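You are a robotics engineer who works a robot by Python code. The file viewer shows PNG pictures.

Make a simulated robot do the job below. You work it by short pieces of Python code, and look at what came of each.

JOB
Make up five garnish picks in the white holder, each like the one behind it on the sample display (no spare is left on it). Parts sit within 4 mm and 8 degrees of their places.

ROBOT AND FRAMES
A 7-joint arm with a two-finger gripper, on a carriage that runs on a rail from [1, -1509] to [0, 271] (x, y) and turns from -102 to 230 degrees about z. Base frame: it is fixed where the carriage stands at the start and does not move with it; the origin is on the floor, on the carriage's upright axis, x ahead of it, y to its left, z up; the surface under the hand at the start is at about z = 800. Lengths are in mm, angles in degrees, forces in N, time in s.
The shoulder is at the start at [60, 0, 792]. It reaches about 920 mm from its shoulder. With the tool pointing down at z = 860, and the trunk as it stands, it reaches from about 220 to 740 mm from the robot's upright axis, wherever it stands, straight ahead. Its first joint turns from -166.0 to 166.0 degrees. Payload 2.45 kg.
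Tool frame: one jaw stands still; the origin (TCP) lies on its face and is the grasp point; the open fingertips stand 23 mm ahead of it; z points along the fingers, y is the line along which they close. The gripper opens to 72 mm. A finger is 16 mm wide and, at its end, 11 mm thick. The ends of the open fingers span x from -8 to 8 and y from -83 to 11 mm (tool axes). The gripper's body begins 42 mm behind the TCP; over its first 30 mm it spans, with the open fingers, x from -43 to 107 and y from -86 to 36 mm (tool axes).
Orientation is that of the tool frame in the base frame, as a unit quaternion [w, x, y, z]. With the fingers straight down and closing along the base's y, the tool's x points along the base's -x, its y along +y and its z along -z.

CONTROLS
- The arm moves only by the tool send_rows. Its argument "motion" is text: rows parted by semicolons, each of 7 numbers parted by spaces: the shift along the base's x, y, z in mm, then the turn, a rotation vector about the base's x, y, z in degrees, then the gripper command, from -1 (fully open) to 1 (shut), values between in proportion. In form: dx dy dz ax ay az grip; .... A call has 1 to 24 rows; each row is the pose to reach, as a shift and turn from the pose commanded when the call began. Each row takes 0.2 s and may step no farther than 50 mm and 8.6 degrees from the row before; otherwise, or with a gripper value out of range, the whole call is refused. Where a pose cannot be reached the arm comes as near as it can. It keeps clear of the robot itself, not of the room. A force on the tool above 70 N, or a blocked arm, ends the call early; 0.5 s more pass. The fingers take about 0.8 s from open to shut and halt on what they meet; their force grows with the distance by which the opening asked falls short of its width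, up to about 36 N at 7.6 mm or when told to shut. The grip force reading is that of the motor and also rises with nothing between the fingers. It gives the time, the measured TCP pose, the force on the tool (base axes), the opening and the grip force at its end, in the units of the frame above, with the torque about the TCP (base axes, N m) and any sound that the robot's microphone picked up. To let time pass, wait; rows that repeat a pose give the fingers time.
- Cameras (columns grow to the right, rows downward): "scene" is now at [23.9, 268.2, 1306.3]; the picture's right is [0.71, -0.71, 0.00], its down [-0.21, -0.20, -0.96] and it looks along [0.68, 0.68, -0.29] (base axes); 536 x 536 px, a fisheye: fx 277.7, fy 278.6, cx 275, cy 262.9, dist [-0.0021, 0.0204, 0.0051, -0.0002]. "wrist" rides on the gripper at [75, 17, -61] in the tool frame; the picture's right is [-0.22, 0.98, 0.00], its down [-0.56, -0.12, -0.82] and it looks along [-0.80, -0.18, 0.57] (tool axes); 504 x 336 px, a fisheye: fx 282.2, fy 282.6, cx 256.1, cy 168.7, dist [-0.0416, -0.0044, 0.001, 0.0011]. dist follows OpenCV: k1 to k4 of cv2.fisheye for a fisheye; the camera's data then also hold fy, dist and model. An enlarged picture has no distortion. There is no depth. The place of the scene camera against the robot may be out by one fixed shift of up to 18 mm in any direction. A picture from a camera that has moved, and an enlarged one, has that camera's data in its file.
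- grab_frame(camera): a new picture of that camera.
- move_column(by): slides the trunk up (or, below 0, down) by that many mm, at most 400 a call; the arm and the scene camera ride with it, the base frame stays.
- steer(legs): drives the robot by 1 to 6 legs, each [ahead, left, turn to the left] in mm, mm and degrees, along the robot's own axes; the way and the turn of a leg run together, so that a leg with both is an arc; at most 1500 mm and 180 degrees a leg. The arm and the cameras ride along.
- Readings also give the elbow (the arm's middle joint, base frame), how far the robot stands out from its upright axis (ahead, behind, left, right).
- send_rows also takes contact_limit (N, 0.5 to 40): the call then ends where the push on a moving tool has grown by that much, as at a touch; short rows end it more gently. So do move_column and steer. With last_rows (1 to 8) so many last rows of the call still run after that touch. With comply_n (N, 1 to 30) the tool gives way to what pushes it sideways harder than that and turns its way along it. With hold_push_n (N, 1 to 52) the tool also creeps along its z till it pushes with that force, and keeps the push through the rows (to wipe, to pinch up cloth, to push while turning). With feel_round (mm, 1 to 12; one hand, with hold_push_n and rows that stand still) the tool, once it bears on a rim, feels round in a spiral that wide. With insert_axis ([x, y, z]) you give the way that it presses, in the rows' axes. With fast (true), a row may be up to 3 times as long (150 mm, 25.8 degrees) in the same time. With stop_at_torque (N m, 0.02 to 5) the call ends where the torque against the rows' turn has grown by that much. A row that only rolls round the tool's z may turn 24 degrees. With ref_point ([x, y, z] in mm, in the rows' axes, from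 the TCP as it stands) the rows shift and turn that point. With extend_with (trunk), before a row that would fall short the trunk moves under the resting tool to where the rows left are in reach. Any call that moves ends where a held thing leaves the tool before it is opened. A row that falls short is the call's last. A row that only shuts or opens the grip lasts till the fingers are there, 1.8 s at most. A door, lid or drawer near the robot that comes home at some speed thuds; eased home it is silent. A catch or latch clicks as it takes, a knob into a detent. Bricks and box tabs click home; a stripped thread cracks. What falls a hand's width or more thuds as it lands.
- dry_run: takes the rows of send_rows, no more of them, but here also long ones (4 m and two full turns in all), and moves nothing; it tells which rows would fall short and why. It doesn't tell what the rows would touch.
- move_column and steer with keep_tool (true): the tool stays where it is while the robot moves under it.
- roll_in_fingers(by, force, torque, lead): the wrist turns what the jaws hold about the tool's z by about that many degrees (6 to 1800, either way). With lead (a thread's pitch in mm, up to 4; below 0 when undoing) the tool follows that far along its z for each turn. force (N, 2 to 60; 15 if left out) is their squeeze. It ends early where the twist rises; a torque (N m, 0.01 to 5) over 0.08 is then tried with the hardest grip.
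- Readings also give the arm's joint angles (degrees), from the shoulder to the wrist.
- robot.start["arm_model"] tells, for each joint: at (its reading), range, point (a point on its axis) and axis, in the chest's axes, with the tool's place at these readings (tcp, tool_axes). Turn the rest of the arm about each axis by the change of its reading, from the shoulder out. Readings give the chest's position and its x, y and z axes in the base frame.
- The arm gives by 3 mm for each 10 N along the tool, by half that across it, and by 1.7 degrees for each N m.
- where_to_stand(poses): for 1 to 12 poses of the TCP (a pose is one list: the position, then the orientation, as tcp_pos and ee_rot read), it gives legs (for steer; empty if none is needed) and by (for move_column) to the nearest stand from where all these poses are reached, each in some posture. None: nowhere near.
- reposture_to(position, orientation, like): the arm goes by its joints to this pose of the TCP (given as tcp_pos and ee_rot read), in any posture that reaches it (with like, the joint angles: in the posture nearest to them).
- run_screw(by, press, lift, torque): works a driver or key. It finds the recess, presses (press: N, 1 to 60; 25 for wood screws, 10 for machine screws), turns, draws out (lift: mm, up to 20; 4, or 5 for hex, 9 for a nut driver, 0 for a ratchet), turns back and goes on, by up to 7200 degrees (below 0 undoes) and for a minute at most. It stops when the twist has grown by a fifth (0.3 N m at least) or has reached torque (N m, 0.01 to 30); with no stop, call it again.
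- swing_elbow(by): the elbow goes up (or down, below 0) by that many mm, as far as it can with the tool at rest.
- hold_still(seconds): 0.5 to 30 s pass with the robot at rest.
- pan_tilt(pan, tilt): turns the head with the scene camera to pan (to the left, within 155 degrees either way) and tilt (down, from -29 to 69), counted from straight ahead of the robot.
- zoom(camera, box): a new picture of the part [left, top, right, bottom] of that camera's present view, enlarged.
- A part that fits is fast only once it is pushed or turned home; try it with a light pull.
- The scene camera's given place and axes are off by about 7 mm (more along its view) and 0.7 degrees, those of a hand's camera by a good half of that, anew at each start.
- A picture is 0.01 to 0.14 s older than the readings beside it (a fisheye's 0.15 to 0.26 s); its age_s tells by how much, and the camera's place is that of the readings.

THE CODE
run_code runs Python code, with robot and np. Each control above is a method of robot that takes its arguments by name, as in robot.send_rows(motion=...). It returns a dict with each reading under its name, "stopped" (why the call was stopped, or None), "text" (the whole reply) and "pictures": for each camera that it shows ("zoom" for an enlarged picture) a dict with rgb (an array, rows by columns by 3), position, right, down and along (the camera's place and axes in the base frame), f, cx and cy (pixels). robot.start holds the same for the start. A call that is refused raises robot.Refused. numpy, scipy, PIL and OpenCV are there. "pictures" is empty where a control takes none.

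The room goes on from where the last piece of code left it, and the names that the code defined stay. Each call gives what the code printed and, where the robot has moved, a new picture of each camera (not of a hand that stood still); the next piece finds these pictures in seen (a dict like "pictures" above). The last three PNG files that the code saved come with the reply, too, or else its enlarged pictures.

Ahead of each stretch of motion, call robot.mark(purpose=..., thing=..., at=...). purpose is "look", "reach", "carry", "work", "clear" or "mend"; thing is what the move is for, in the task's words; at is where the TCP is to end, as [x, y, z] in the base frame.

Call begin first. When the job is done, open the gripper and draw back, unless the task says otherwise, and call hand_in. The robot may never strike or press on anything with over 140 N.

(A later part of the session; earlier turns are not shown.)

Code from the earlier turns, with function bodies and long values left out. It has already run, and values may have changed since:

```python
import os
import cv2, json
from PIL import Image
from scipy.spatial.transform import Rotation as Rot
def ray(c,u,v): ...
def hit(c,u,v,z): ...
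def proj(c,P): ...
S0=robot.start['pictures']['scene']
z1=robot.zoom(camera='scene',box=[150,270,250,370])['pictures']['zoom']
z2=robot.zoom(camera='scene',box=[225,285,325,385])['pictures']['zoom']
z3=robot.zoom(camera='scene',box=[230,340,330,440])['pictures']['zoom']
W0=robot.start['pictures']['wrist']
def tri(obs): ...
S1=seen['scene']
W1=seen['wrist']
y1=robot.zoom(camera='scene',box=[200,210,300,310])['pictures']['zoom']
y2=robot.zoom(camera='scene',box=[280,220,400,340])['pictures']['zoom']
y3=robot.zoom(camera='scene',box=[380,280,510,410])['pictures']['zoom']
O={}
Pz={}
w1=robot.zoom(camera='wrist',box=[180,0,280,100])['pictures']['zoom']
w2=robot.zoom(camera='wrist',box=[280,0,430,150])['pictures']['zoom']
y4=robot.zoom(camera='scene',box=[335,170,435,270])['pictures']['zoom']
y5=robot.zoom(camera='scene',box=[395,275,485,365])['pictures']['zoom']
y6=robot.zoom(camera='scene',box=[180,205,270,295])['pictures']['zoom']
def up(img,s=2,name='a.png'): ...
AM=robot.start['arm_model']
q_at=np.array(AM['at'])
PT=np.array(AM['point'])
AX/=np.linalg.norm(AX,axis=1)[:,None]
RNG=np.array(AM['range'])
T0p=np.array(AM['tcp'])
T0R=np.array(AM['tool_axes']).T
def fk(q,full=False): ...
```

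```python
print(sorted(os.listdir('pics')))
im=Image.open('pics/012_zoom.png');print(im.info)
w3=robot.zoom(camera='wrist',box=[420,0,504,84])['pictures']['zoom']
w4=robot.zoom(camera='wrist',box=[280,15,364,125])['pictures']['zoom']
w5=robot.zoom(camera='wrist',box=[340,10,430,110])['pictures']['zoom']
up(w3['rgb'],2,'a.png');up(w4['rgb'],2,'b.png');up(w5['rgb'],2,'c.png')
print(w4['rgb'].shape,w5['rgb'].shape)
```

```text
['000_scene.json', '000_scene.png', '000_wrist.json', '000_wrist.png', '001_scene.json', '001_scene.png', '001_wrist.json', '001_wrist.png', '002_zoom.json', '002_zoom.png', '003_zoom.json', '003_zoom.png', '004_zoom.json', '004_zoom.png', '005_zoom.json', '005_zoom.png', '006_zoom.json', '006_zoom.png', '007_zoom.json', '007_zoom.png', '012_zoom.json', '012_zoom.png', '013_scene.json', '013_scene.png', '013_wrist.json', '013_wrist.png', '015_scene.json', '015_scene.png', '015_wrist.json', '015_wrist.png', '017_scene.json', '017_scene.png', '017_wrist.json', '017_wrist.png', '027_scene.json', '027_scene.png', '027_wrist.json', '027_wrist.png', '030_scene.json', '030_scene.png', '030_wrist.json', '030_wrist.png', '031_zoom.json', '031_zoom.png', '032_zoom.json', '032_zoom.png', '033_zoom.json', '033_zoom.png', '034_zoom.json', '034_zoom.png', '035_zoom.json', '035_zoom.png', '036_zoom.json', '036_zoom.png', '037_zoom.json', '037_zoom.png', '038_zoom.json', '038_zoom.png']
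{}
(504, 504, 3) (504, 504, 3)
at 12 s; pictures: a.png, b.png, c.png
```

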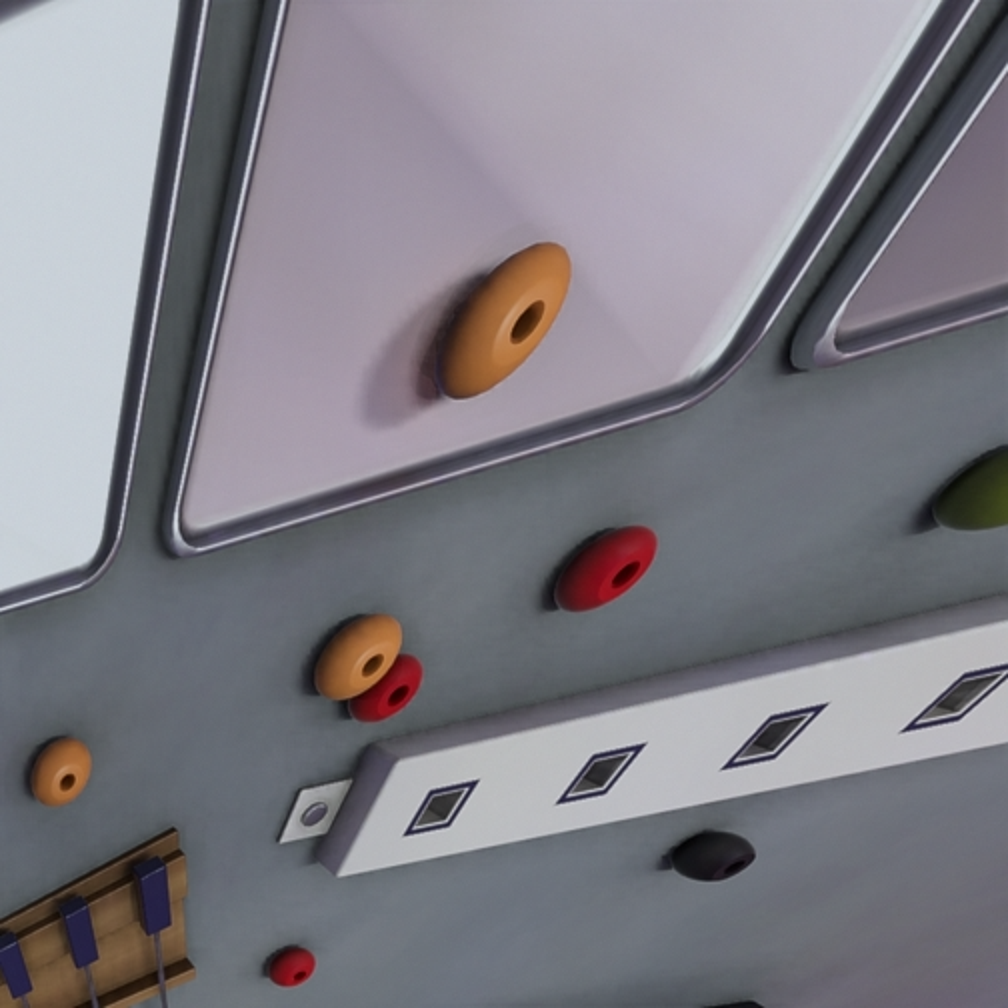

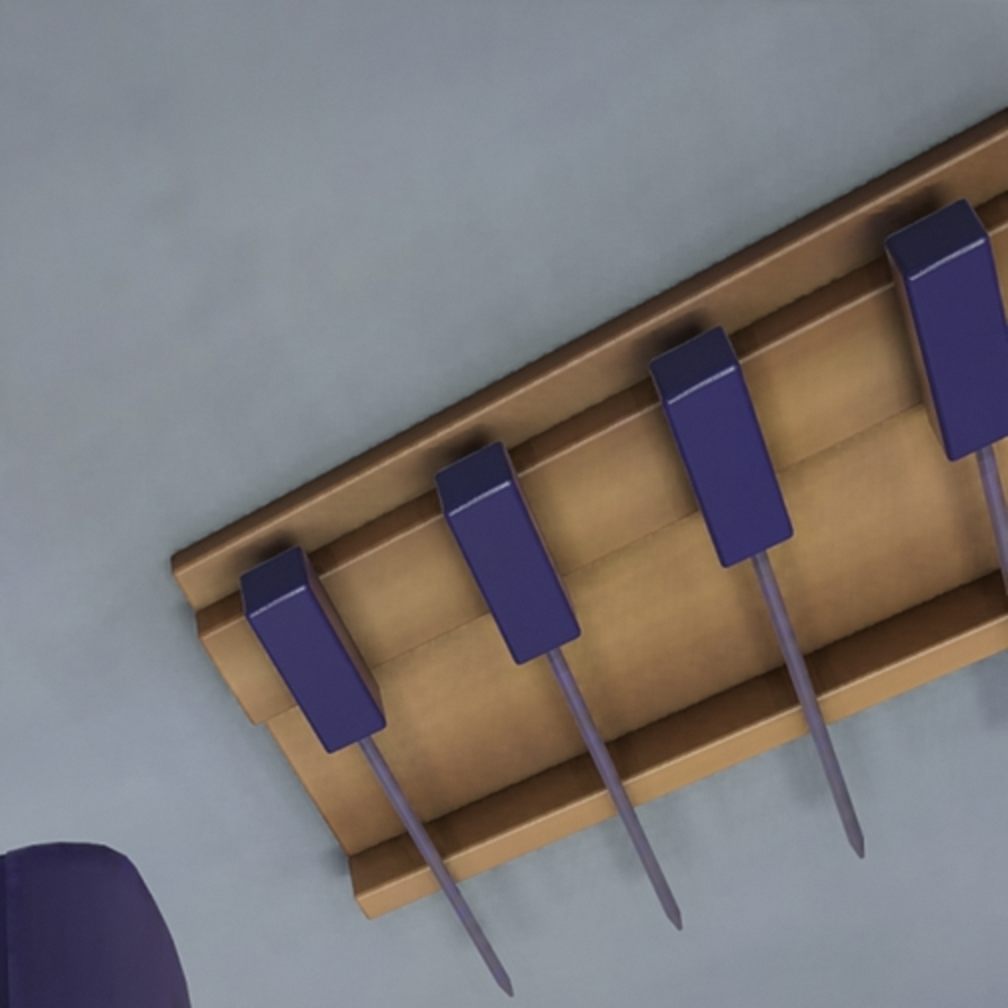

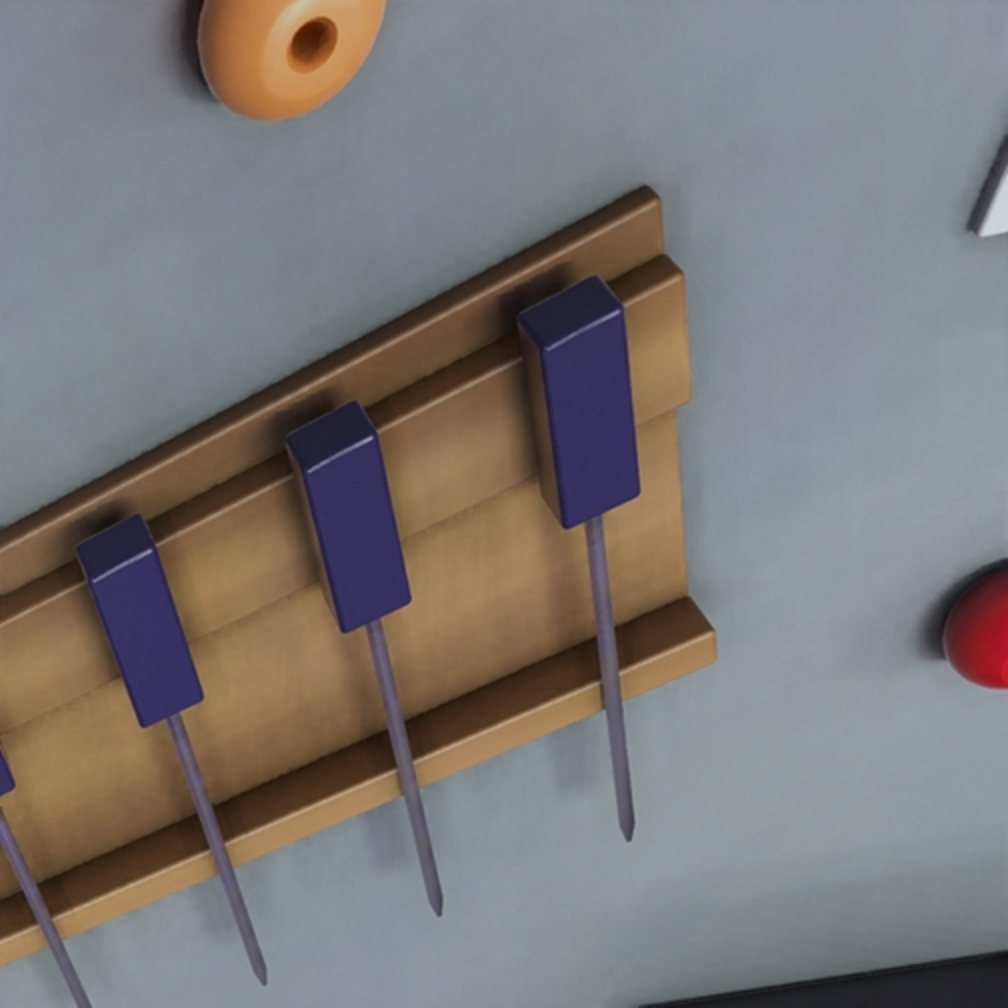

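```python
from scipy.optimize import least_squares
def loadpic(n):
    j=json.load(open('pics/%s.json'%n)); j['rgb']=np.array(Image.open('pics/%s.png'%n).convert('RGB'))
    for k in ('position','right','down','along','dist'):
        if k in j: j[k]=np.array(j[k])
    return j
print(open('pics/012_zoom.json').read())
OBS=[]  # (name, cam, kind, view id, u, v, sigma)
def add(cam,kind,view,d,s=1,sig=1.0):
    for n,(u,v) in d.items(): OBS.append((n,cam,kind,view,(u+.5)/s-.5,(v+.5)/s-.5,sig))
def pk(i,a,b,c,d,t): return {'P%d_bl'%i:a,'P%d_br'%i:b,'P%d_nl'%i:c,'P%d_nr'%i:d,'P%d_t'%i:t}
add(y5,'s','S1',{**pk(1,(171,380),(212,389),(172,309),(213,319),(191,178)),**pk(2,(311,419),(354,429),(306,345),(349,355),(313,207)),**pk(3,(457,459),(504,472),(447,383),(492,393),(439,238)),**pk(4,(613,503),(661,516),(594,421),(640,433),(571,270)),**pk(5,(775,547),(825,560),(747,463),(797,475),(708,303)),'Oc':(301,570)},2)
add(w4,'w','W1',{**pk(5,(304,587),(251,615),(385,725),(329,752),(512,996)),**pk(4,(509,483),(449,514),(580,635),(518,663),(681,930)),**pk(3,(735,367),(668,402),(792,536),(725,567),(863,858))},2)
add(w5,'w','W1',{**pk(1,(622,309),(547,348),(639,494),(565,528),(629,842)),**pk(2,(373,436),(307,472),(410,601),(343,632),(440,917)),'Oc':(312,44)},2)
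add(w3,'w','W1',dict(H5=(443,808),H4=(602,773),H3=(776,737),H2=(965,698),Ot=(527,321),Ra=(626,574),Oa=(372,664),Rb=(398,694),K1=(733,859),Rc=(299,971),bolt=(314,813)),2)
add(w1,'w','W1',dict(Yb=(162,188),Yc=(310,404)))
add(y2,'s','S1',dict(Ot=(361,470),Ra=(293,343),Oa=(428,402),Rb=(408,377),Rc=(480,262),K1=(225,165),G1=(140,248),K3=(19,95),bolt=(448,359),H1=(83,154),H2=(148,185),H3=(219,220),H4=(299,258),H5=(387,300)))
add(z2,'s','S0',dict(Ot=(243,396),Ra=(232,290),Oa=(340,339),Rb=(333,318),Rc=(450,217),K1=(230,129),G1=(113,204),K3=(49,66),bolt=(391,306),H1=(92,119),H2=(145,147),H3=(205,179),H4=(267,212),H5=(339,249)))
add(y3,'s','S1',dict(Yb=(429,322),Yc=(398,237),Ya=(56,338)))
add(z3,'s','S0',dict(Ya=(262,331),Oc=(466,124)))
z4=loadpic('004_zoom');w0=loadpic('012_zoom')
add(z4,'s','S0',dict(Yb=(451,438),Yc=(464,332),Oc=(101,254),P1_t=(128,97),P2_t=(179,109),P3_t=(232,121),P4_t=(287,134),P5_t=(343,147),Rc=(35,78)))
add(w0,'w','W0',dict(Yb=(173,337),Yc=(166,406),Oc=(448,251),P1_t=(371,415),P2_t=(330,429),P3_t=(291,442),P4_t=(256,454),P5_t=(223,465),Rc=(467,377)))
add(y6,'s','S1',dict(G4=(500,262),G3=(456,337),K4=(628,373),G2=(1018,452),K2=(455,799)),2)
add(y1,'s','S1',dict(K3=(456,160),Rt=(399,474)))
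add(z1,'s','S0',dict(G4=(211,87),G3=(187,111),K4=(242,121),G2=(368,145),K2=(131,252),K3=(446,136),Rt=(320,341),G1=(505,266)))
def camR(c): return np.array([c['right'],c['down'],c['along']]).T
CAL=dict(s=np.zeros(9),w=np.zeros(6))
def corr(c,kind,cal=None,ex=None):
    cal=CAL[kind] if cal is None else cal
    R=camR(c);p=np.array(c['position'])+R@cal[:3]
    if kind=='s': p=p+cal[6:9]
    rv=cal[3:6].copy()
    if ex is not None: p=p+ex[:3];rv=rv+ex[3:]
    R2=R@Rot.from_rotvec(np.radians(rv)).as_matrix()
    d={k:v for k,v in c.items()};d.update(position=p,right=R2[:,0],down=R2[:,1],along=R2[:,2]);return d
PTS={}
def BA(extra=None,verbose=True):
    names=sorted({o[0] for o in OBS if sum(p[0]==o[0] for p in OBS)>1});views=sorted({o[3] for o in OBS})
    obs=[o for o in OBS if o[0] in names]
    X=np.array([PTS[n] if n in PTS else tri([(o[1],o[4],o[5]) for o in obs if o[0]==n])[0] for n in names])
    ni={n:i for i,n in enumerate(names)};vi={v:i for i,v in enumerate(views)}
    cams={}
    for o in obs: cams.setdefault(id(o[1]),[]).append(o)
    def f(x,det=False):
        cs,cw=x[:9],x[9:15];E=x[15:15+6*len(views)].reshape(-1,6);X=x[15+6*len(views):].reshape(-1,3)
        r=[];D=[]
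        for L in cams.values():
            o=L[0];c=corr(o[1],o[2],cs if o[2]=='s' else cw,E[vi[o[3]]])
            for o in L:
                e=(proj(c,X[ni[o[0]]])-o[4:6])/o[6];r.append(e);D.append((o[0],o[3],e))
        if det: return D
        r+= [cs[:3]/5,cs[3:6]/0.5,cs[6:]/10,cw[:3]/3,cw[3:]/0.35,(E/np.array([.4,.4,.4,.08,.08,.08])).ravel()]
        if extra: r.append(np.array(extra({n:X[i] for n,i in ni.items()})))
        return np.concatenate(r)
    x0=np.concatenate([CAL['s'],CAL['w'],np.zeros(6*len(views)),X.ravel()])
    s=least_squares(f,x0,loss='soft_l1',f_scale=2,x_scale='jac',max_nfev=30)
    x=s.x;CAL['s']=x[:9];CAL['w']=x[9:15]
    global VE;VE={v:x[15+6*i:21+6*i] for v,i in vi.items()}
    X=x[15+6*len(views):].reshape(-1,3)
    for n,i in ni.items(): PTS[n]=X[i].copy()
    D=f(x,True)
    if verbose:
        print('cal s',np.round(CAL['s'],2).tolist(),'w',np.round(CAL['w'],2).tolist(),'rms',np.sqrt(np.mean([e@e for _,_,e in D])))
        print('views',{v:np.round(e,2).tolist() for v,e in VE.items()})
        print('worst',[(n,v,np.round(e,1).tolist()) for n,v,e in sorted(D,key=lambda d:-d[2]@d[2])[:6]])
BA()
for n,P in PTS.items(): print(n,P,round(np.hypot(P[0]-.7,P[1]-267.2)))
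```

```text
{"position": [415.5, 200.3, 1166.2], "right": [0.2186, 0.9758, -0.0007], "down": [0.5594, -0.1248, 0.8195], "along": [0.7995, -0.1795, -0.5731], "f": 250.4, "cx": -33.2, "cy": 536.7, "age_s": 0.235}
cal s [3.59, -2.73, 7.98, 0.24, -0.47, -0.63, 13.69, -8.11, -6.8] w [0.43, -0.17, -1.29, 0.33, 0.09, 0.31] rms 0.5956820015003238
views {'S0': [-0.04, -0.01, 0.15, 0.03, -0.0, 0.0], 'S1': [0.05, -0.0, -0.16, -0.02, -0.01, -0.02], 'W0': [-0.05, -0.0, -0.05, 0.01, -0.01, -0.0], 'W1': [0.03, 0.02, 0.06, 0.0, 0.02, 0.02]}
worst [('K1', 'W1', [1.1, 2.5]), ('Rc', 'W1', [0.2, 2.5]), ('H3', 'S0', [-1.7, -0.5]), ('Rc', 'W0', [1.0, 1.0]), ('P1_t', 'S0', [1.2, -0.3]), ('Oc', 'S0', [-0.9, -0.5])]
G1 [513.3 874.2 867.2] 794
G2 [ 554.9 1107.6  865.6] 1007
G3 [ 479.7 1273.9  867.4] 1115
G4 [ 518.3 1307.8  869.1] 1162
H1 [576.5 978.5 867. ] 915
H2 [576.2 918.8 867.8] 869
H3 [576.1 859.1 867.3] 825
H4 [575.8 799.1 867.8] 783
H5 [576.4 739.6 867.8] 745
K1 [634.6 896.6 868.6] 893
K2 [ 340.5 1062.8  868.5] 865
K3 [ 607.4 1072.8  868.9] 1009
K4 [ 501.5 1217.4  868.7] 1074
Oa [515.2 681.6 864.7] 661
Oc [530.3 571.4 865.3] 611
Ot [441.3 678.8 869.1] 603
P1_bl [575.7 623.3 868.5] 676
P1_br [579.1 613.3 869.1] 674
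P1_nl [608.4 635.5 868. ] 711
P1_nr [612.  624.9 868.1] 708
P1_t [690.3 659.6 862.3] 793
P2_bl [588.5 589.6 867.8] 670
P2_br [592.1 579.7 868.5] 669
P2_nl [620.7 601.8 867.8] 705
P2_nr [624.3 591.2 868.2] 703
P2_t [701.6 625.5 863.2] 787
P3_bl [601.2 556.1 867.5] 666
P3_br [604.1 546.  868.5] 665
P3_nl [633.4 568.1 867.6] 701
P3_nr [636.4 557.6 868.6] 699
P3_t [714.1 592.  862.9] 784
P4_bl [613.6 522.1 867.6] 664
P4_br [616.4 512.3 868.4] 663
P4_nl [645.1 534.3 868.2] 698
P4_nr [648.7 524.  868.2] 697
P4_t [726.4 558.3 863. ] 782
P5_bl [625.5 488.4 868. ] 663
P5_br [628.1 478.8 869.1] 662
P5_nl [657.6 500.7 867.6] 697
P5_nr [660.8 490.3 868.5] 697
P5_t [738.8 524.7 862.8] 782
Ra [508.3 758.8 861.9] 707
Rb [529.  699.6 862.1] 683
Rc [661.7 722.4 861.9] 803
Rt [377.4 880.9 866.9] 720
Ya [350.2 555.9 859.3] 453
Yb [546.8 384.5 859.4] 559
Yc [623.8 406.5 859. ] 638
bolt [576.  697.2 849.2] 718
at 12 s; pictures: none, as the robot has not moved
```

```python
g1=robot.zoom(camera='scene',box=[436,160,536,290])['pictures']['zoom']
up(g1['rgb'],2,'a.png')
c=corr(y6,'s')
for n,(u,v) in dict(fl=(72,487),fr=(385,368),nr=(706,553),nl=(380,690),t2fl=(426,735),t2fr=(750,583),t2nl=(830,1003),G3b=(462,412),K4b=(634,452)).items(): print(n,hit(c,u/2,v/2,853))
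print('rim top/bottom',hit(c,830/2,1003/2,853),hit(c,830/2,1038/2,843))
c=corr(y3,'s')
for n,(u,v) in dict(a=(88,224),b=(341,368),c=(312,496),d=(30,300)).items(): print(n,hit(c,u,v,853))
c=corr(S1,'s')
for n,(u,v) in dict(nearleft=(165,241),farleft=(288,200),nearright=(489,470),farright=(521,293)).items(): print(n,hit(c,u,v,843))
g2=robot.zoom(camera='wrist',box=[40,60,340,336])['pictures']['zoom']
up(g2['rgb'],2,'b.png')
```

```text
fl [ 363.  1292.3  853. ]
fr [ 468.8 1298.1  853. ]
nr [ 469.7 1139.7  853. ]
nl [ 366.8 1139.2  853. ]
t2fl [ 363.6 1113.3  853. ]
t2fr [ 468.2 1118.5  853. ]
t2nl [367.4 960.8 853. ]
G3b [ 469.1 1257.1  853. ]
K4b [ 490.8 1201.6  853. ]
rim top/bottom [367.4 960.8 853. ] [367.4 961.5 843. ]
a [466.9 579.4 853. ]
b [470.4 419.4 853. ]
c [369.8 419.1 853. ]
d [369.2 581.4 853. ]
nearleft [ 333.6 1394.7  843. ]
farleft [ 949.6 1386.6  843. ]
nearright [330.2 334.9 843. ]
farright [964.7 345.5 843. ]
at 12 s; pictures: a.png, b.png
```

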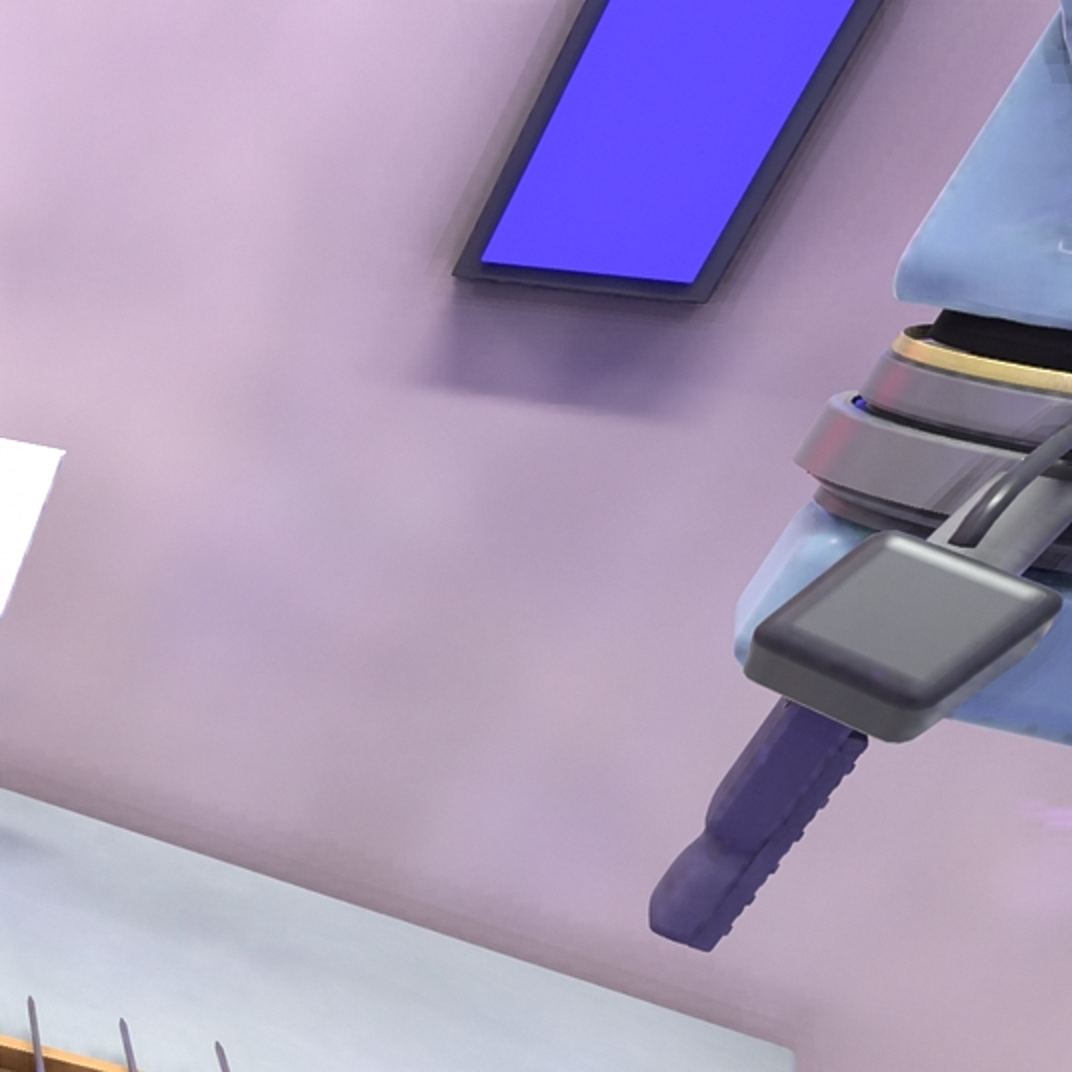

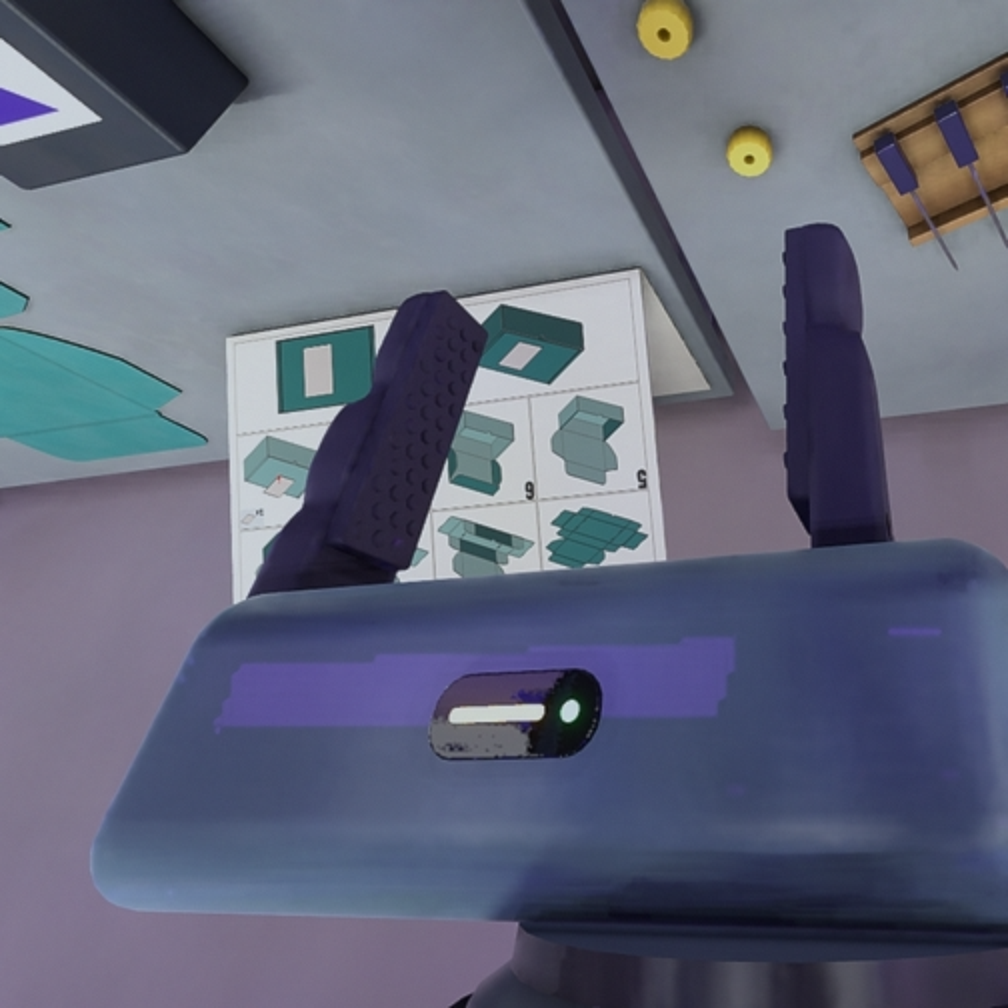

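```python
def q2R(q): return Rot.from_quat([q[1],q[2],q[3],q[0]]).as_matrix()
def R2q(R):
    q=Rot.from_matrix(R).as_quat();return [q[3],q[0],q[1],q[2]]
tp=np.array([487.9,454.0,1106.8]);tR=q2R([0,-0.004,1,0])
def toolcam(c,tp,tR):
    d=dict(c);d['position']=tR.T@(c['position']-tp)
    for k in('right','down','along'): d[k]=tR.T@c[k]
    return d
def hitax(c,u,v,ax,val):
    d=ray(c,u,v);p=np.array(c['position']);return p+d*(val-p[ax])/d[ax]
ct=toolcam(corr(g2,'w'),tp,tR);print(ct['position'])
for n,(u,v) in dict(front=(600,568),frontR=(900,541),frontL=(260,595)).items(): print(n,hitax(ct,u/2,v/2,2,-42))
for n,(u,v) in dict(fix_tip_in=(786,229),fix_tip_out=(835,225),fix_root=(790,497),fix_root_o=(888,535),mov_tip_near=(445,291),mov_root=(330,540)).items(): print(n,hitax(ct,u/2,v/2,0,8))
print('mov far tip',hitax(ct,487/2,333/2,0,-8), hitax(ct,410/2,565/2,0,-8))
for x in (20,25,30): print('back',hitax(ct,600/2,920/2,0,x),hitax(ct,95/2,870/2,0,x))
cs=toolcam(corr(g1,'s'),tp,tR);print(cs['position'])
for n,(u,v) in dict(tip=(713,950),tipo=(652,925),blk1=(737,650),blk2=(737,610),blk3=(812,503),ring=(797,460),gold=(893,345),arm=(896,290),camA=(745,678),camB=(893,741),camC=(1062,600),camD=(888,532),blkfront=(1060,742)).items():
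    print(n,[hitax(cs,u/2,v/2,0,x).round(0).tolist() for x in (0,20,75,100)])
# rack
add(y5,'s','S1',dict(rk_fl=(101,426),rk_fr=(845,634),rk_r1l=(112,381),rk_r1r=(852,590),rk_r1br=(835,532),rk_bl=(128,228),rk_br=(800,399),rk_bfr=(803,414),rk_bfl=(127,239)),2)
add(w4,'w','W1',dict(rk_fr=(173,571),rk_r1r=(198,636),rk_r1br=(254,724),rk_br=(369,918),rk_bfr=(356,897)),2)
add(w5,'w','W1',dict(rk_fl=(660,199),rk_r1l=(682,273),rk_bl=(716,660),rk_bfl=(715,630)),2)
BA()
for n in PTS:
    if n[:2]=='rk': print(n,PTS[n])
```

```text
[ 75.5  18.9 -58.7]
front [ 27.9  -7.8 -42. ]
frontR [ 28.5  17.4 -42. ]
frontL [ 28.  -42.5 -42. ]
fix_tip_in [ 8.   4.2 18.6]
fix_tip_out [ 8.  12.2 17.5]
fix_root [  8.    4.4 -28.3]
fix_root_o [  8.   15.5 -33.9]
mov_tip_near [  8.  -59.   18.1]
mov_root [  8.  -60.7 -28. ]
mov far tip [ -8.  -62.4  21.5] [ -8.  -61.5 -26.4]
back [ 20.   -7.5 -65.2] [ 20.  -56.7 -62.8]
back [ 25.   -5.1 -64.6] [ 25.  -49.9 -62.5]
back [ 30.   -2.7 -64. ] [ 30.  -43.1 -62.1]
[ 448.8   76.4 -160.3]
tip [[-0.0, 2.0, 30.0], [20.0, 5.0, 21.0], [75.0, 14.0, -2.0], [100.0, 18.0, -13.0]]
tipo [[0.0, 12.0, 28.0], [20.0, 15.0, 20.0], [75.0, 23.0, -3.0], [100.0, 27.0, -14.0]]
blk1 [[0.0, 27.0, -36.0], [20.0, 29.0, -42.0], [75.0, 35.0, -57.0], [100.0, 38.0, -64.0]]
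blk2 [[0.0, 31.0, -44.0], [20.0, 33.0, -49.0], [75.0, 38.0, -64.0], [100.0, 41.0, -70.0]]
blk3 [[0.0, 30.0, -68.0], [20.0, 32.0, -72.0], [75.0, 38.0, -83.0], [100.0, 40.0, -88.0]]
ring [[0.0, 36.0, -75.0], [20.0, 37.0, -79.0], [75.0, 42.0, -89.0], [100.0, 45.0, -94.0]]
gold [[0.0, 33.0, -98.0], [20.0, 35.0, -101.0], [75.0, 40.0, -109.0], [100.0, 43.0, -112.0]]
arm [[0.0, 37.0, -108.0], [20.0, 39.0, -110.0], [75.0, 44.0, -117.0], [100.0, 46.0, -119.0]]
camA [[0.0, 23.0, -31.0], [20.0, 26.0, -37.0], [75.0, 32.0, -52.0], [100.0, 35.0, -60.0]]
camB [[0.0, -1.0, -25.0], [20.0, 3.0, -31.0], [75.0, 12.0, -48.0], [100.0, 16.0, -55.0]]
camC [[0.0, -7.0, -58.0], [20.0, -4.0, -62.0], [75.0, 7.0, -75.0], [100.0, 11.0, -81.0]]
camD [[0.0, 18.0, -65.0], [20.0, 21.0, -69.0], [75.0, 28.0, -81.0], [100.0, 31.0, -86.0]]
blkfront [[0.0, -20.0, -32.0], [20.0, -15.0, -38.0], [75.0, -3.0, -53.0], [100.0, 2.0, -61.0]]
cal s [3.58, -2.44, 7.94, 0.25, -0.47, -0.65, 13.6, -8.17, -6.65] w [0.43, -0.18, -1.28, 0.31, 0.07, 0.31] rms 0.5957363233023506
views {'S0': [-0.03, -0.01, 0.15, 0.03, -0.0, 0.0], 'S1': [0.05, -0.01, -0.16, -0.02, -0.01, -0.02], 'W0': [-0.05, -0.01, -0.04, 0.01, -0.01, -0.0], 'W1': [0.03, 0.02, 0.05, 0.0, 0.02, 0.02]}
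worst [('K1', 'W1', [1.1, 2.6]), ('Rc', 'W1', [0.3, 2.5]), ('H3', 'S0', [-1.7, -0.5]), ('rk_fl', 'S1', [-0.5, -1.5]), ('Rc', 'W0', [1.0, 1.0]), ('P1_t', 'S0', [1.2, -0.3])]
rk_bfl [644.2 661.4 860.4]
rk_bfr [706.5 493.7 859.3]
rk_bl [651.1 663.8 860. ]
rk_br [711.7 495.8 860.5]
rk_fl [571.8 635.6 845.6]
rk_fr [631.5 466.7 848. ]
rk_r1br [661.3 477.4 856.4]
rk_r1l [579.3 637.8 855.5]
rk_r1r [640.6 469.6 855.4]
at 12 s; pictures: none, as the robot has not moved
```

```python
c=corr(y5,'s');print('display front right foot',hit(c,197/2,110/2,843),'back',hit(c,268/2,40/2,843))
add(y4,'s','S1',dict(S1t=(141,203),S2t=(293,237),S3t=(461,270),S4t=(645,308),S5t=(849,352),S5base=(757,690),S3base=(403,582),dcorner=(879,846),board=(63,126)),2)
z0=loadpic('003_zoom')
add(z0,'s','S0',dict(S1t=(111,87),S2t=(171,100),S3t=(236,116),S4t=(306,131),S5t=(383,150),S5base=(374,307),S3base=(232,262),dcorner=(416,376),board=(88,54)))
BA(verbose=False)
for n in ('S1t','S2t','S3t','S4t','S5t','S5base','S3base','dcorner','board'): print(n,PTS[n])
def Rtool(az,p,roll=0):
    a,pp=np.radians([az,p]);n=np.array([np.cos(a),np.sin(a),0]);U=np.array([0,0,1.])
    z=np.cos(pp)*n-np.sin(pp)*U;x=np.sin(pp)*n+np.cos(pp)*U
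    R=np.array([x,np.cross(z,x),z]).T
    return R@Rot.from_euler('z',roll,degrees=True).as_matrix()
def ik(P,R,q0,head,chest):
    Rc=Rot.from_euler('z',head,degrees=True).as_matrix()
    Pc=Rc.T@(np.array(P)-chest);Rr=Rc.T@R
    def f(q):
        p,r=fk(q);return np.concatenate([p-Pc,Rot.from_matrix(r@Rr.T).as_rotvec()*200,[q[2]*0.01]])
    s=least_squares(f,np.clip(q0,RNG[:,0]+.1,RNG[:,1]-.1),bounds=(RNG[:,0],RNG[:,1]))
    return s.x,np.linalg.norm(s.fun[:6])
def tcp_for(g,R,zt,w): return np.array(g)-R@np.array([0,-w/2,zt])
ch=np.array([.7,267.2,1005.]);HD=38
tests=[('P1',[604,627,863],20,115,11),('P5',[653,493,863],20,115,11),('H1',[576,978,882],20,25,11),('H2',[576,919,882],0,25,11),('H5',[576,740,882],0,25,11),
('H1hi',[576,978,990],25,35,20),('H5hi',[576,740,990],0,35,20),('H5hi45',[576,740,990],30,35,20),('K1',[635,897,856],45,40,18),('K2',[340,1063,856],67,35,18),('Ya',[350,556,852],40,35,28),('Rc',[662,722,853],35,35,20)]
for sg in (1,-1):
  for n,g,az,p,w in tests:
    R=Rtool(az,p);best=None
    for q7 in (-150,-90,90,150):
        q,e=ik(tcp_for(g,R,17,w),R,[0,70,0,40,-50*sg,90*sg,q7],HD,ch)
        if best is None or e<best[1]-1e-3: best=(q,e)
    print(sg,n,best[0].round(0),round(best[1],1))
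```

```text
display front right foot [766.3 680.8 843. ] back [835.7 680.6 843. ]
S1t [ 800.3  981.8 1058.5]
S2t [ 800.   921.4 1058.7]
S3t [ 799.   860.5 1059.2]
S4t [ 797.4  799.9 1060.3]
S5t [ 796.6  739.4 1060.1]
S5base [791.  733.9 955.8]
S3base [793.7 854.1 954.4]
dcorner [757.5 679.6 935.1]
board [ 834.6 1040.3 1070.5]
1 P1 [  9.  74.  -0.  29. -41. 127. 144.] 0.0
1 P5 [ 21.  71.  -0.  36. -43. 122. 135.] 0.0
1 H1 [-21.  74.  -0.  43. -95.  41. -88.] 0.0
1 H2 [-22.  73.  -0.  46. -96.  62. -89.] 0.0
1 H5 [ -13.   53.   -0.   95. -125.   57.  -49.] 0.0
1 H1hi [ -19.   65.    0.   38.  -58.   42. -130.] 0.0
1 H5hi [-11.  40.  -0.  91. -95.  45. -77.] 0.0
1 H5hi45 [  -3.   36.    0.  100. -142.   16.  -39.] 0.0
1 K1 [  -5.   67.    3.   56.  -15.    8. -172.] 0.0
1 K2 [ -32.   63.   -3.   67.   -1.   -7. -172.] 0.0
1 Ya [ -53.   78.  -76.  147.   -6. -100.  -75.] 51.6
1 Rc [   5.   55.   -0.   88.    0.  -21. -171.] 0.0
-1 P1 [  23.   89.  100.   32.  164. -160.  100.] 3.8
-1 P5 [  38.   87.   92.   39.  164. -155.   87.] 6.0
-1 H1 [-21.  74.  -0.  43. -95.  41. -88.] 0.0
-1 H2 [-22.  73.  -0.  46. -96.  62. -89.] 0.0
-1 H5 [-13.  53.   0.  95.  85. -57. 161.] 0.0
-1 H1hi [ -19.   65.   -0.   38.  -58.   42. -130.] 0.0
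-1 H5hi [-11.  40.  -0.  91. -95.  45. -77.] 0.0
-1 H5hi45 [ -3.  36.   0. 100.  46. -16. 149.] 0.0
-1 K1 [  -5.   67.    3.   56.  -15.    8. -172.] 0.0
-1 K2 [ -32.   63.   -3.   67.   -1.   -7. -172.] 0.0
-1 Ya [ -53.   78.  -76.  147.   -6. -100.  -75.] 51.6
-1 Rc [   5.   55.   -0.   88.    0.  -21. -171.] 0.0
at 12 s; pictures: none, as the robot has not moved
```

```python
WL=181.6
def Rx(i,a): return Rot.from_rotvec(AX[i]*np.radians(a-q_at[i])).as_matrix()
def wrap(a): return (a+180)%360-180
def ikall(P,R,q3,head,chest):
    Rc=Rot.from_euler('z',head,degrees=True).as_matrix()
    Pc=Rc.T@(np.array(P)-chest);Rr=Rc.T@R;Wc=Pc-WL*Rr[:,2]
    az=np.degrees(np.arctan2(Wc[1],Wc[0]))
    def f(x): return fk([x[0],x[1],q3,x[2],0,0,0],True)[2][5]-Wc
    s=least_squares(f,[np.clip(-az,-160,160),60,50],bounds=([-164,-84,2],[164,118,147]));x=s.x;err=np.linalg.norm(s.fun)
    R4=Rx(0,x[0])@Rx(1,x[1])@Rx(2,q3)@Rx(3,x[2]);M=R4.T@Rr@T0R.T   # = R5 R6 R7
    a5,a6,a7=AX[4],AX[5],AX[6];t=M@a7
    # a5.(R6 a7)=a5.t
    par=a6*(a6@a7);u=a7-par;v=np.cross(a6,a7);A,B,C=a5@u,a5@v,a5@t-a5@par
    h=np.hypot(A,B)
    if abs(C)>h: return [],err
    out=[]
    for sg in(1,-1):
        d6=np.arctan2(B,A)+sg*np.arccos(C/h);q6=wrap(q_at[5]+np.degrees(d6));w=Rx(5,q6)@a7
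        wp=w-a5*(a5@w);tp_=t-a5*(a5@t);q5=wrap(q_at[4]+np.degrees(np.arctan2(a5@np.cross(wp,tp_),wp@tp_)))
        rv=Rot.from_matrix((Rx(4,q5)@Rx(5,q6)).T@M).as_rotvec();q7=wrap(q_at[6]+np.degrees(rv@a7))
        out.append(np.array([x[0],x[1],q3,x[2],q5,q6,q7]))
    return sorted(out,key=lambda q:q[5]),err
tests+= [('K1b',[635,897,856],25,38,18),('K2b',[340,1063,856],50,35,18),('Yab',[350,556,852],0,40,28),('Ot',[441,679,858],0,40,25),('Rt',[377,881,858],10,40,22),('Yb',[547,384,852],-30,40,28),('Rcb',[662,722,853],10,40,20)]
for n,g,az,p,w in tests:
    R=Rtool(az,p);s=n
    for q3 in (0,-45,-70):
        o,e=ikall(tcp_for(g,R,17,w),R,q3,HD,ch)
        s+='  | '+(str(o[0].round(0).astype(int).tolist()) if o else '-')+(' e%.0f'%e if e>.5 else '')
    print(s)
```

```text
P1  | [9, 74, 0, 29, -131, -127, 53]  | [0, 78, -45, 29, -87, -135, 47]  | [-3, 82, -70, 29, -55, -146, 52]
P5  | [21, 71, 0, 36, -139, -122, 39]  | [10, 76, -45, 36, -97, -129, 30]  | [6, 81, -70, 36, -67, -140, 32]
H1  | [-21, 74, 0, 43, 106, -41, 113]  | [-35, 79, -45, 43, 162, -24, 87]  | [-39, 87, -70, 43, -147, -24, 57]
H2  | [-22, 73, 0, 46, 118, -62, 125]  | [-37, 79, -45, 46, 164, -45, 104]  | [-41, 86, -70, 46, -159, -42, 86]
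H5  | [-13, 53, 0, 95, 85, -57, 161]  | [-41, 63, -45, 95, 88, -21, 165]  | [-51, 79, -70, 95, -84, -5, -14]
H1hi  | [-19, 65, 0, 38, 144, -42, 72]  | [-31, 70, -45, 38, -157, -37, 45]  | [-35, 76, -70, 38, -121, -42, 33]
H5hi  | [-11, 40, 0, 91, 109, -45, 126]  | [-39, 48, -45, 91, 147, -19, 92]  | [-49, 62, -70, 91, -130, -21, 24]
H5hi45  | [-3, 36, 0, 100, 46, -16, 149]  | [-33, 44, -45, 100, -44, -19, -100]  | [-44, 58, -70, 100, -51, -39, -67]
K1  | [-7, 67, 0, 56, -175, -8, -1]  | [-24, 74, -45, 56, -80, -29, -50]  | [-30, 83, -70, 56, -58, -44, -40]
K2  | [-31, 63, 0, 67, 15, -7, 170]  | [-51, 71, -45, 67, -53, -27, -77]  | [-58, 82, -70, 67, -43, -43, -55]
Ya  | [2, 42, 0, 147, 18, -75, -160] e57  | [-36, 54, -45, 147, 6, -84, -119] e57  | [-52, 77, -70, 147, 6, -100, -81] e57
Rc  | [5, 55, 0, 88, 0, -21, -171]  | [-21, 65, -45, 88, -32, -38, -99]  | [-31, 79, -70, 88, -28, -55, -69]
K1b  | [-11, 68, 0, 54, 119, -24, 87]  | [-28, 75, -45, 54, -135, -17, 12]  | [-33, 84, -70, 54, -91, -30, -2]
K2b  | [-35, 64, 0, 65, 89, -22, 115]  | [-55, 72, -45, 65, -100, -8, -28]  | [-62, 83, -70, 65, -73, -27, -24]
Yab  | [-20, 37, 0, 147, 71, -61, -159] e9  | [-57, 48, -45, 147, 36, -35, -130] e9  | [-73, 70, -70, 147, -18, -35, -67] e9
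Ot  | [-18, 42, 0, 120, 85, -49, 170]  | [-52, 52, -45, 120, 60, -14, -169]  | [-65, 71, -70, 120, -60, -20, -35]
Rt  | [-33, 52, 0, 91, 111, -50, 142]  | [-60, 62, -45, 91, 159, -20, 99]  | [-70, 77, -70, 91, -122, -26, 37]
Yb  | [16, 40, 0, 129, 73, -51, -179]  | [-19, 51, -45, 129, 36, -23, -143]  | [-33, 71, -70, 129, -35, -27, -58]
Rcb  | [-1, 56, 0, 82, 85, -26, 129]  | [-26, 65, -45, 82, -84, -7, -44]  | [-35, 79, -70, 82, -70, -30, -27]
at 12 s; pictures: none, as the robot has not moved
```

```python
def margin(q): return min(164-abs(q[4]),172-abs(q[6]),164-abs(q[5]),q[3]-2,147-q[3])
for chz in (1005,1040):
  ch=np.array([.7,267.2,chz])
  for n,g,az,p,w in [('P1',[604,627,863],20,115,11),('P1hi',[585,620,930],20,105,11),('P3',[629,560,863],20,115,11),('P5',[653,493,863],20,115,11),('H1',[576,978,882],20,25,11),('H1hi',[576,978,990],25,35,20),('H5',[576,740,882],0,25,11)]:
    R=Rtool(az,p);s=n
    for q3 in (0,30,60,80):
        o,e=ikall(tcp_for(g,R,17,w),R,q3,HD,ch)
        s+='  | '+(str(o[0].round(0).astype(int).tolist()) if o else '-')+(' e%.0f'%e if e>.5 else '')
    print(chz,s)
ch=np.array([.7,267.2,1005])
for n in ('Yb','Yc','Oa','Oc','Ot','Ra','Rb','Rc','Rt','G1','K1','K2'):
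    g=PTS[n].copy();g[2]-=10;a0=np.degrees(np.arctan2(g[1]-267,g[0]));s=n+' az0=%d'%a0
    for da in (-45,-30,-15):
        R=Rtool(a0+da,40);o,e=ikall(tcp_for(g,R,17,22),R,0,HD,ch)
        s+='  | '+(str(o[0].round(0).astype(int).tolist()) if o else '-')+(' e%.0f'%e if e>.5 else '')
    print(s)
```

```text
1005 P1  | [9, 74, 0, 29, -131, -127, 53]  | [16, 76, 30, 29, -156, -129, 63]  | [21, 80, 60, 29, -177, -137, 76]  | [22, 85, 80, 29, 172, -147, 86]
1005 P1hi  | [9, 56, 0, 55, -146, -101, 40]  | [21, 58, 30, 55, -168, -104, 54]  | [30, 67, 60, 55, 173, -115, 72]  | [33, 75, 80, 55, 164, -128, 86]
1005 P3  | [15, 71, 0, 35, -137, -122, 45]  | [23, 73, 30, 35, -161, -125, 56]  | [29, 79, 60, 35, 180, -135, 71]  | [31, 84, 80, 35, 171, -147, 83]
1005 P5  | [21, 71, 0, 36, -139, -122, 39]  | [29, 73, 30, 36, -163, -125, 51]  | [34, 79, 60, 36, 178, -136, 66]  | [36, 84, 80, 36, 170, -149, 79]
1005 H1  | [-21, 74, 0, 43, 106, -41, 113]  | [-12, 76, 30, 43, 85, -55, 115]  | [-5, 83, 60, 43, 66, -67, 111]  | [-2, 90, 80, 43, 53, -74, 105]
1005 H1hi  | [-19, 65, 0, 38, 144, -42, 72]  | [-11, 67, 30, 38, 115, -53, 82]  | [-5, 73, 60, 38, 92, -65, 85]  | [-3, 79, 80, 38, 78, -73, 84]
1005 H5  | [-13, 53, 0, 95, 85, -57, 161]  | [6, 57, 30, 95, 83, -79, 159]  | [22, 71, 60, 95, 78, -104, 154]  | [27, 87, 80, 95, 72, -122, 148]
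1040 P1  | [9, 76, 0, 30, -135, -121, 50]  | [16, 78, 30, 30, -160, -124, 60]  | [21, 83, 60, 30, 178, -132, 72]  | [23, 87, 80, 30, 166, -142, 82]
1040 P1hi  | [9, 58, 0, 58, -149, -95, 37]  | [21, 60, 30, 58, -172, -98, 52]  | [31, 69, 60, 58, 169, -110, 70]  | [34, 78, 80, 58, 159, -124, 84]
1040 P3  | [15, 74, 0, 36, -140, -117, 42]  | [23, 76, 30, 36, -164, -120, 53]  | [29, 82, 60, 36, 175, -130, 68]  | [31, 87, 80, 36, 165, -141, 79]
1040 P5  | [21, 74, 0, 36, -142, -117, 36]  | [29, 76, 30, 36, -166, -120, 48]  | [35, 82, 60, 36, 174, -131, 63]  | [37, 87, 80, 36, 164, -143, 75]
1040 H1  | [-21, 77, 0, 42, 103, -41, 116]  | [-12, 80, 30, 42, 82, -54, 117]  | [-5, 87, 60, 42, 63, -66, 112]  | [-3, 93, 80, 42, 49, -72, 107]
1040 H1hi  | [-19, 67, 0, 40, 138, -39, 77]  | [-10, 69, 30, 40, 110, -51, 86]  | [-4, 76, 60, 40, 88, -64, 89]  | [-1, 81, 80, 40, 74, -72, 87]
1040 H5  | [-13, 57, 0, 94, 83, -58, 165]  | [6, 61, 30, 94, 81, -81, 162]  | [22, 76, 60, 94, 75, -106, 156]  | [27, 91, 80, 94, 68, -123, 148]
Yb az0=12  | [15, 41, 0, 128, 79, -52, -180]  | [20, 40, 0, 133, 54, -51, -173]  | [26, 39, 0, 135, 31, -52, -168]
Yc az0=12  | [16, 46, 0, 112, 87, -47, 164]  | [20, 44, 0, 117, 60, -42, 172]  | [25, 43, 0, 120, 31, -40, -178]
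Oa az0=38  | [-13, 46, 0, 108, 94, -47, 158]  | [-9, 44, 0, 113, 67, -40, 166]  | [-5, 43, 0, 117, 37, -37, 177]
Oc az0=29  | [-4, 43, 0, 118, 87, -49, 169]  | [0, 41, 0, 124, 61, -45, 177]  | [5, 40, 0, 127, 34, -44, -175]
Ot az0=42  | [-19, 42, 0, 119, 89, -50, 169]  | [-15, 40, 0, 125, 63, -46, 177]  | [-10, 39, 0, 128, 37, -45, -175]
Ra az0=44  | [-17, 51, 0, 97, 100, -46, 148]  | [-14, 48, 0, 103, 74, -37, 156]  | [-10, 47, 0, 107, 42, -31, 169]
Rb az0=39  | [-13, 48, 0, 103, 96, -46, 154]  | [-9, 46, 0, 109, 69, -39, 162]  | [-5, 45, 0, 112, 39, -34, 174]
Rc az0=34  | [-5, 60, 0, 72, 117, -46, 124]  | [-2, 57, 0, 80, 95, -31, 126]  | [1, 56, 0, 84, 62, -18, 140]
Rt az0=58  | [-33, 52, 0, 92, 106, -47, 143]  | [-30, 49, 0, 99, 80, -36, 149]  | [-26, 48, 0, 103, 48, -28, 163]
G1 az0=49  | [-22, 60, 0, 74, 117, -47, 126]  | [-19, 56, 0, 82, 96, -32, 127]  | [-16, 54, 0, 86, 64, -20, 139]
K1 az0=44  | [-15, 79, 0, 27, 144, -60, 95]  | [-13, 71, 0, 46, 132, -37, 88]  | [-10, 68, 0, 54, 130, -19, 71]
K2 az0=66  | [-39, 74, 0, 41, 138, -57, 104]  | [-37, 68, 0, 55, 125, -37, 97]  | [-34, 65, 0, 61, 115, -19, 87]
at 12 s; pictures: none, as the robot has not moved
```

```python
ST={}
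def upd(r,show=True):
    ST['p']=np.array(r['tcp_pos']);ST['R']=q2R(r['ee_rot']);ST['q']=np.array(r['joint angles']);ST['chest']=np.array(r['chest position'])
    a=np.array(r['chest axes']);ST['head']=np.degrees(np.arctan2(a[0][1],a[0][0]));ST['r']=r
    z=ST['R'][:,2];y=ST['R'][:,1];az=np.degrees(np.arctan2(y[0],-y[1]))
    if show: print('t',r['clock'],'p',ST['p'],'az %.1f pitch %.1f ytilt %.1f'%(az,np.degrees(np.arctan2(-z[2],z@[np.cos(np.radians(az)),np.sin(np.radians(az)),0])),np.degrees(np.arcsin(y[2]))),'F',r['force'],'w',r['grip_width'],'gf',r['grip_force'],'q',ST['q'].round(0),'chz',ST['chest'][2],'STOP:' if r['stopped'] else '',r['stopped'] or '', *[l for l in r['text'].split('\n') if l.split(':')[0] not in ('clock','tcp_pos','ee_rot','force','ft_torque','grip_width','grip_force','joint angles','elbow','trunk travel left (down, up)','robot x, y, heading','stands out','chest position','chest axes','head pan, tilt')])
    return r
def sol(P,R,br,q3=0):
    o,e=ikall(P,R,q3,ST['head'],ST['chest']);return o[1 if br>0 else 0],e
def repos(P,R,br,q3=0):
    q,e=sol(P,R,br,q3);print('like',q.round(0),round(e,1))
    return upd(robot.reposture_to(position=[float(x) for x in P],orientation=[float(x) for x in R2q(R)],like=[float(x) for x in q]))
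Ppre=np.array([590,612,975.]);Rpre=Rtool(20,95)
robot.mark(purpose='reach',thing='first pick in the rack',at=Ppre.tolist())
upd(robot.steer(legs=[[0,0,37.5]],keep_tool=True))
upd(robot.move_column(by=213,keep_tool=True))
upd(robot.pan_tilt(pan=0,tilt=40))
print(ST['head'],ST['chest'],sol(Ppre,Rpre,-1))
```

```text
t 17.5 p [ 491.2  450.6 1106.3] az -179.8 pitch 89.9 ytilt 0.1 F [0.0, -0.8, -0.5] w 72.2 gf 0.1 q [ 10.  19. -15.  56. -44. 134. -35.] chz 791.4  
t 21.2 p [ 491.3  450.9 1106.6] az -179.8 pitch 89.9 ytilt 0.1 F [-0.7, -0.7, 0.0] w 72.2 gf 0.0 q [  8.  17. -14.  97. -18.  79.  -8.] chz 1004.7  
t 22.7 p [ 490.2  450.1 1105.9] az -179.8 pitch 90.0 ytilt 0.1 F [-0.1, -0.1, -0.1] w 72.2 gf 0.1 q [  8.  17. -14.  97. -18.  79.  -8.] chz 1004.7  
37.38902473363406 [  -1.2  268.2 1004.7] (array([   8.1,   47.9,    0. ,   65.2, -154.4,  -85.2,   33.7]), np.float64(3.3659032630814097e-13))
at 23 s; pictures: scene, wrist
```

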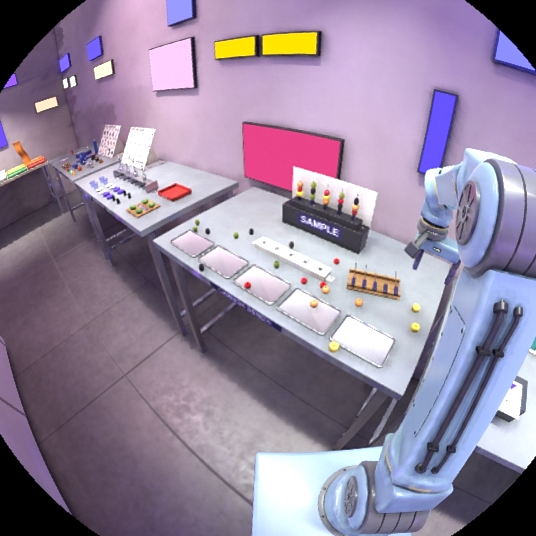

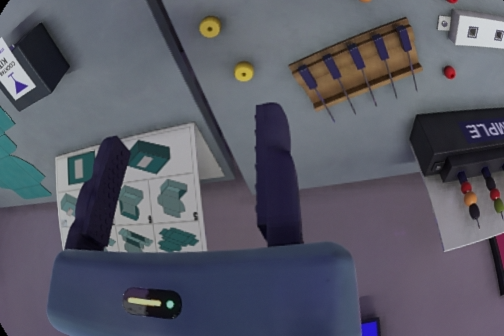

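```python
S2=seen['scene']
x1=robot.zoom(camera='scene',box=[245,222,345,322])['pictures']['zoom']
x2=robot.zoom(camera='scene',box=[335,255,425,345])['pictures']['zoom']
x3=robot.zoom(camera='scene',box=[170,205,260,295])['pictures']['zoom']
def view(c,kind,name,s=2,marks=True,pts=None):
    im=cv2.resize(np.ascontiguousarray(c['rgb']),None,fx=s,fy=s,interpolation=cv2.INTER_CUBIC)
    cc=corr(c,kind)
    if marks:
      for n,P in (pts or PTS).items():
        if (P-cc['position'])@cc['along']<10: continue
        u,v=(proj(cc,P)+.5)*s-.5
        if 0<=u<im.shape[1] and 0<=v<im.shape[0]: cv2.circle(im,(int(round(u)),int(round(v))),2,(0,255,255),-1)
    Image.fromarray(im).save(name)
def pred(c,kind,s=2,names=None):
    cc=corr(c,kind);o={}
    for n,P in PTS.items():
        if names and n not in names: continue
        if (P-cc['position'])@cc['along']<10: continue
        u,v=(proj(cc,P)+.5)*s-.5
        if 0<=u<c['rgb'].shape[1]*s and 0<=v<c['rgb'].shape[0]*s: o[n]=(round(u),round(v))
    return o
view(x1,'s','a.png');view(x2,'s','b.png');view(x3,'s','c.png')
print(pred(x1,'s'));print(pred(x2,'s'));print(pred(x3,'s'))
Ppre=np.array([590,612,970.]);Rpre=Rtool(20,100)
robot.mark(purpose='reach',thing='first pick in the rack',at=Ppre.tolist())
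repos(Ppre,Rpre,-1)
```

```text
{'G1': (332, 429), 'H1': (210, 222), 'H2': (343, 285), 'H3': (484, 353), 'H4': (634, 423), 'H5': (794, 497), 'K1': (495, 228), 'K3': (70, 89), 'Oa': (855, 694), 'Ot': (730, 836), 'Ra': (621, 601), 'Rb': (825, 648), 'Rc': (971, 400), 'Rt': (32, 650), 'bolt': (904, 599)}
{'Oc': (260, 498), 'P1_bl': (170, 331), 'P1_br': (205, 338), 'P1_nl': (180, 261), 'P1_nr': (215, 269), 'P1_t': (218, 120), 'P2_bl': (287, 357), 'P2_br': (322, 363), 'P2_nl': (293, 286), 'P2_nr': (329, 293), 'P2_t': (324, 141), 'P3_bl': (405, 383), 'P3_br': (441, 390), 'P3_nl': (409, 310), 'P3_nr': (445, 317), 'P3_t': (431, 162), 'P4_bl': (527, 409), 'P4_br': (563, 416), 'P4_nl': (526, 334), 'P4_nr': (563, 342), 'P4_t': (541, 184), 'P5_bl': (651, 436), 'P5_br': (686, 443), 'P5_nl': (646, 360), 'P5_nr': (683, 367), 'P5_t': (652, 206), 'Rc': (19, 91), 'Ya': (11, 954), 'Yb': (927, 799), 'Yc': (921, 588), 'rk_bfl': (153, 190), 'rk_bfr': (711, 305), 'rk_bl': (155, 177), 'rk_br': (710, 291), 'rk_fl': (116, 372), 'rk_fr': (708, 502), 'rk_r1br': (713, 412), 'rk_r1l': (126, 335), 'rk_r1r': (716, 464)}
{'G2': (800, 358), 'G3': (318, 284), 'G4': (342, 205), 'K2': (400, 716), 'K3': (975, 320), 'K4': (470, 309), 'Rt': (934, 917)}
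like [   8.   51.    0.   60. -150.  -94.   37.] 0.0
t 29.1 p [590.4 612.9 970.8] az 19.9 pitch 100.1 ytilt -0.0 F [0.5, -0.7, -0.6] w 72.2 gf 0.1 q [   6.   51.   -4.   60. -147.  -94.   35.] chz 1004.2
at 29 s; pictures: scene, wrist, a.png, b.png, c.png
```

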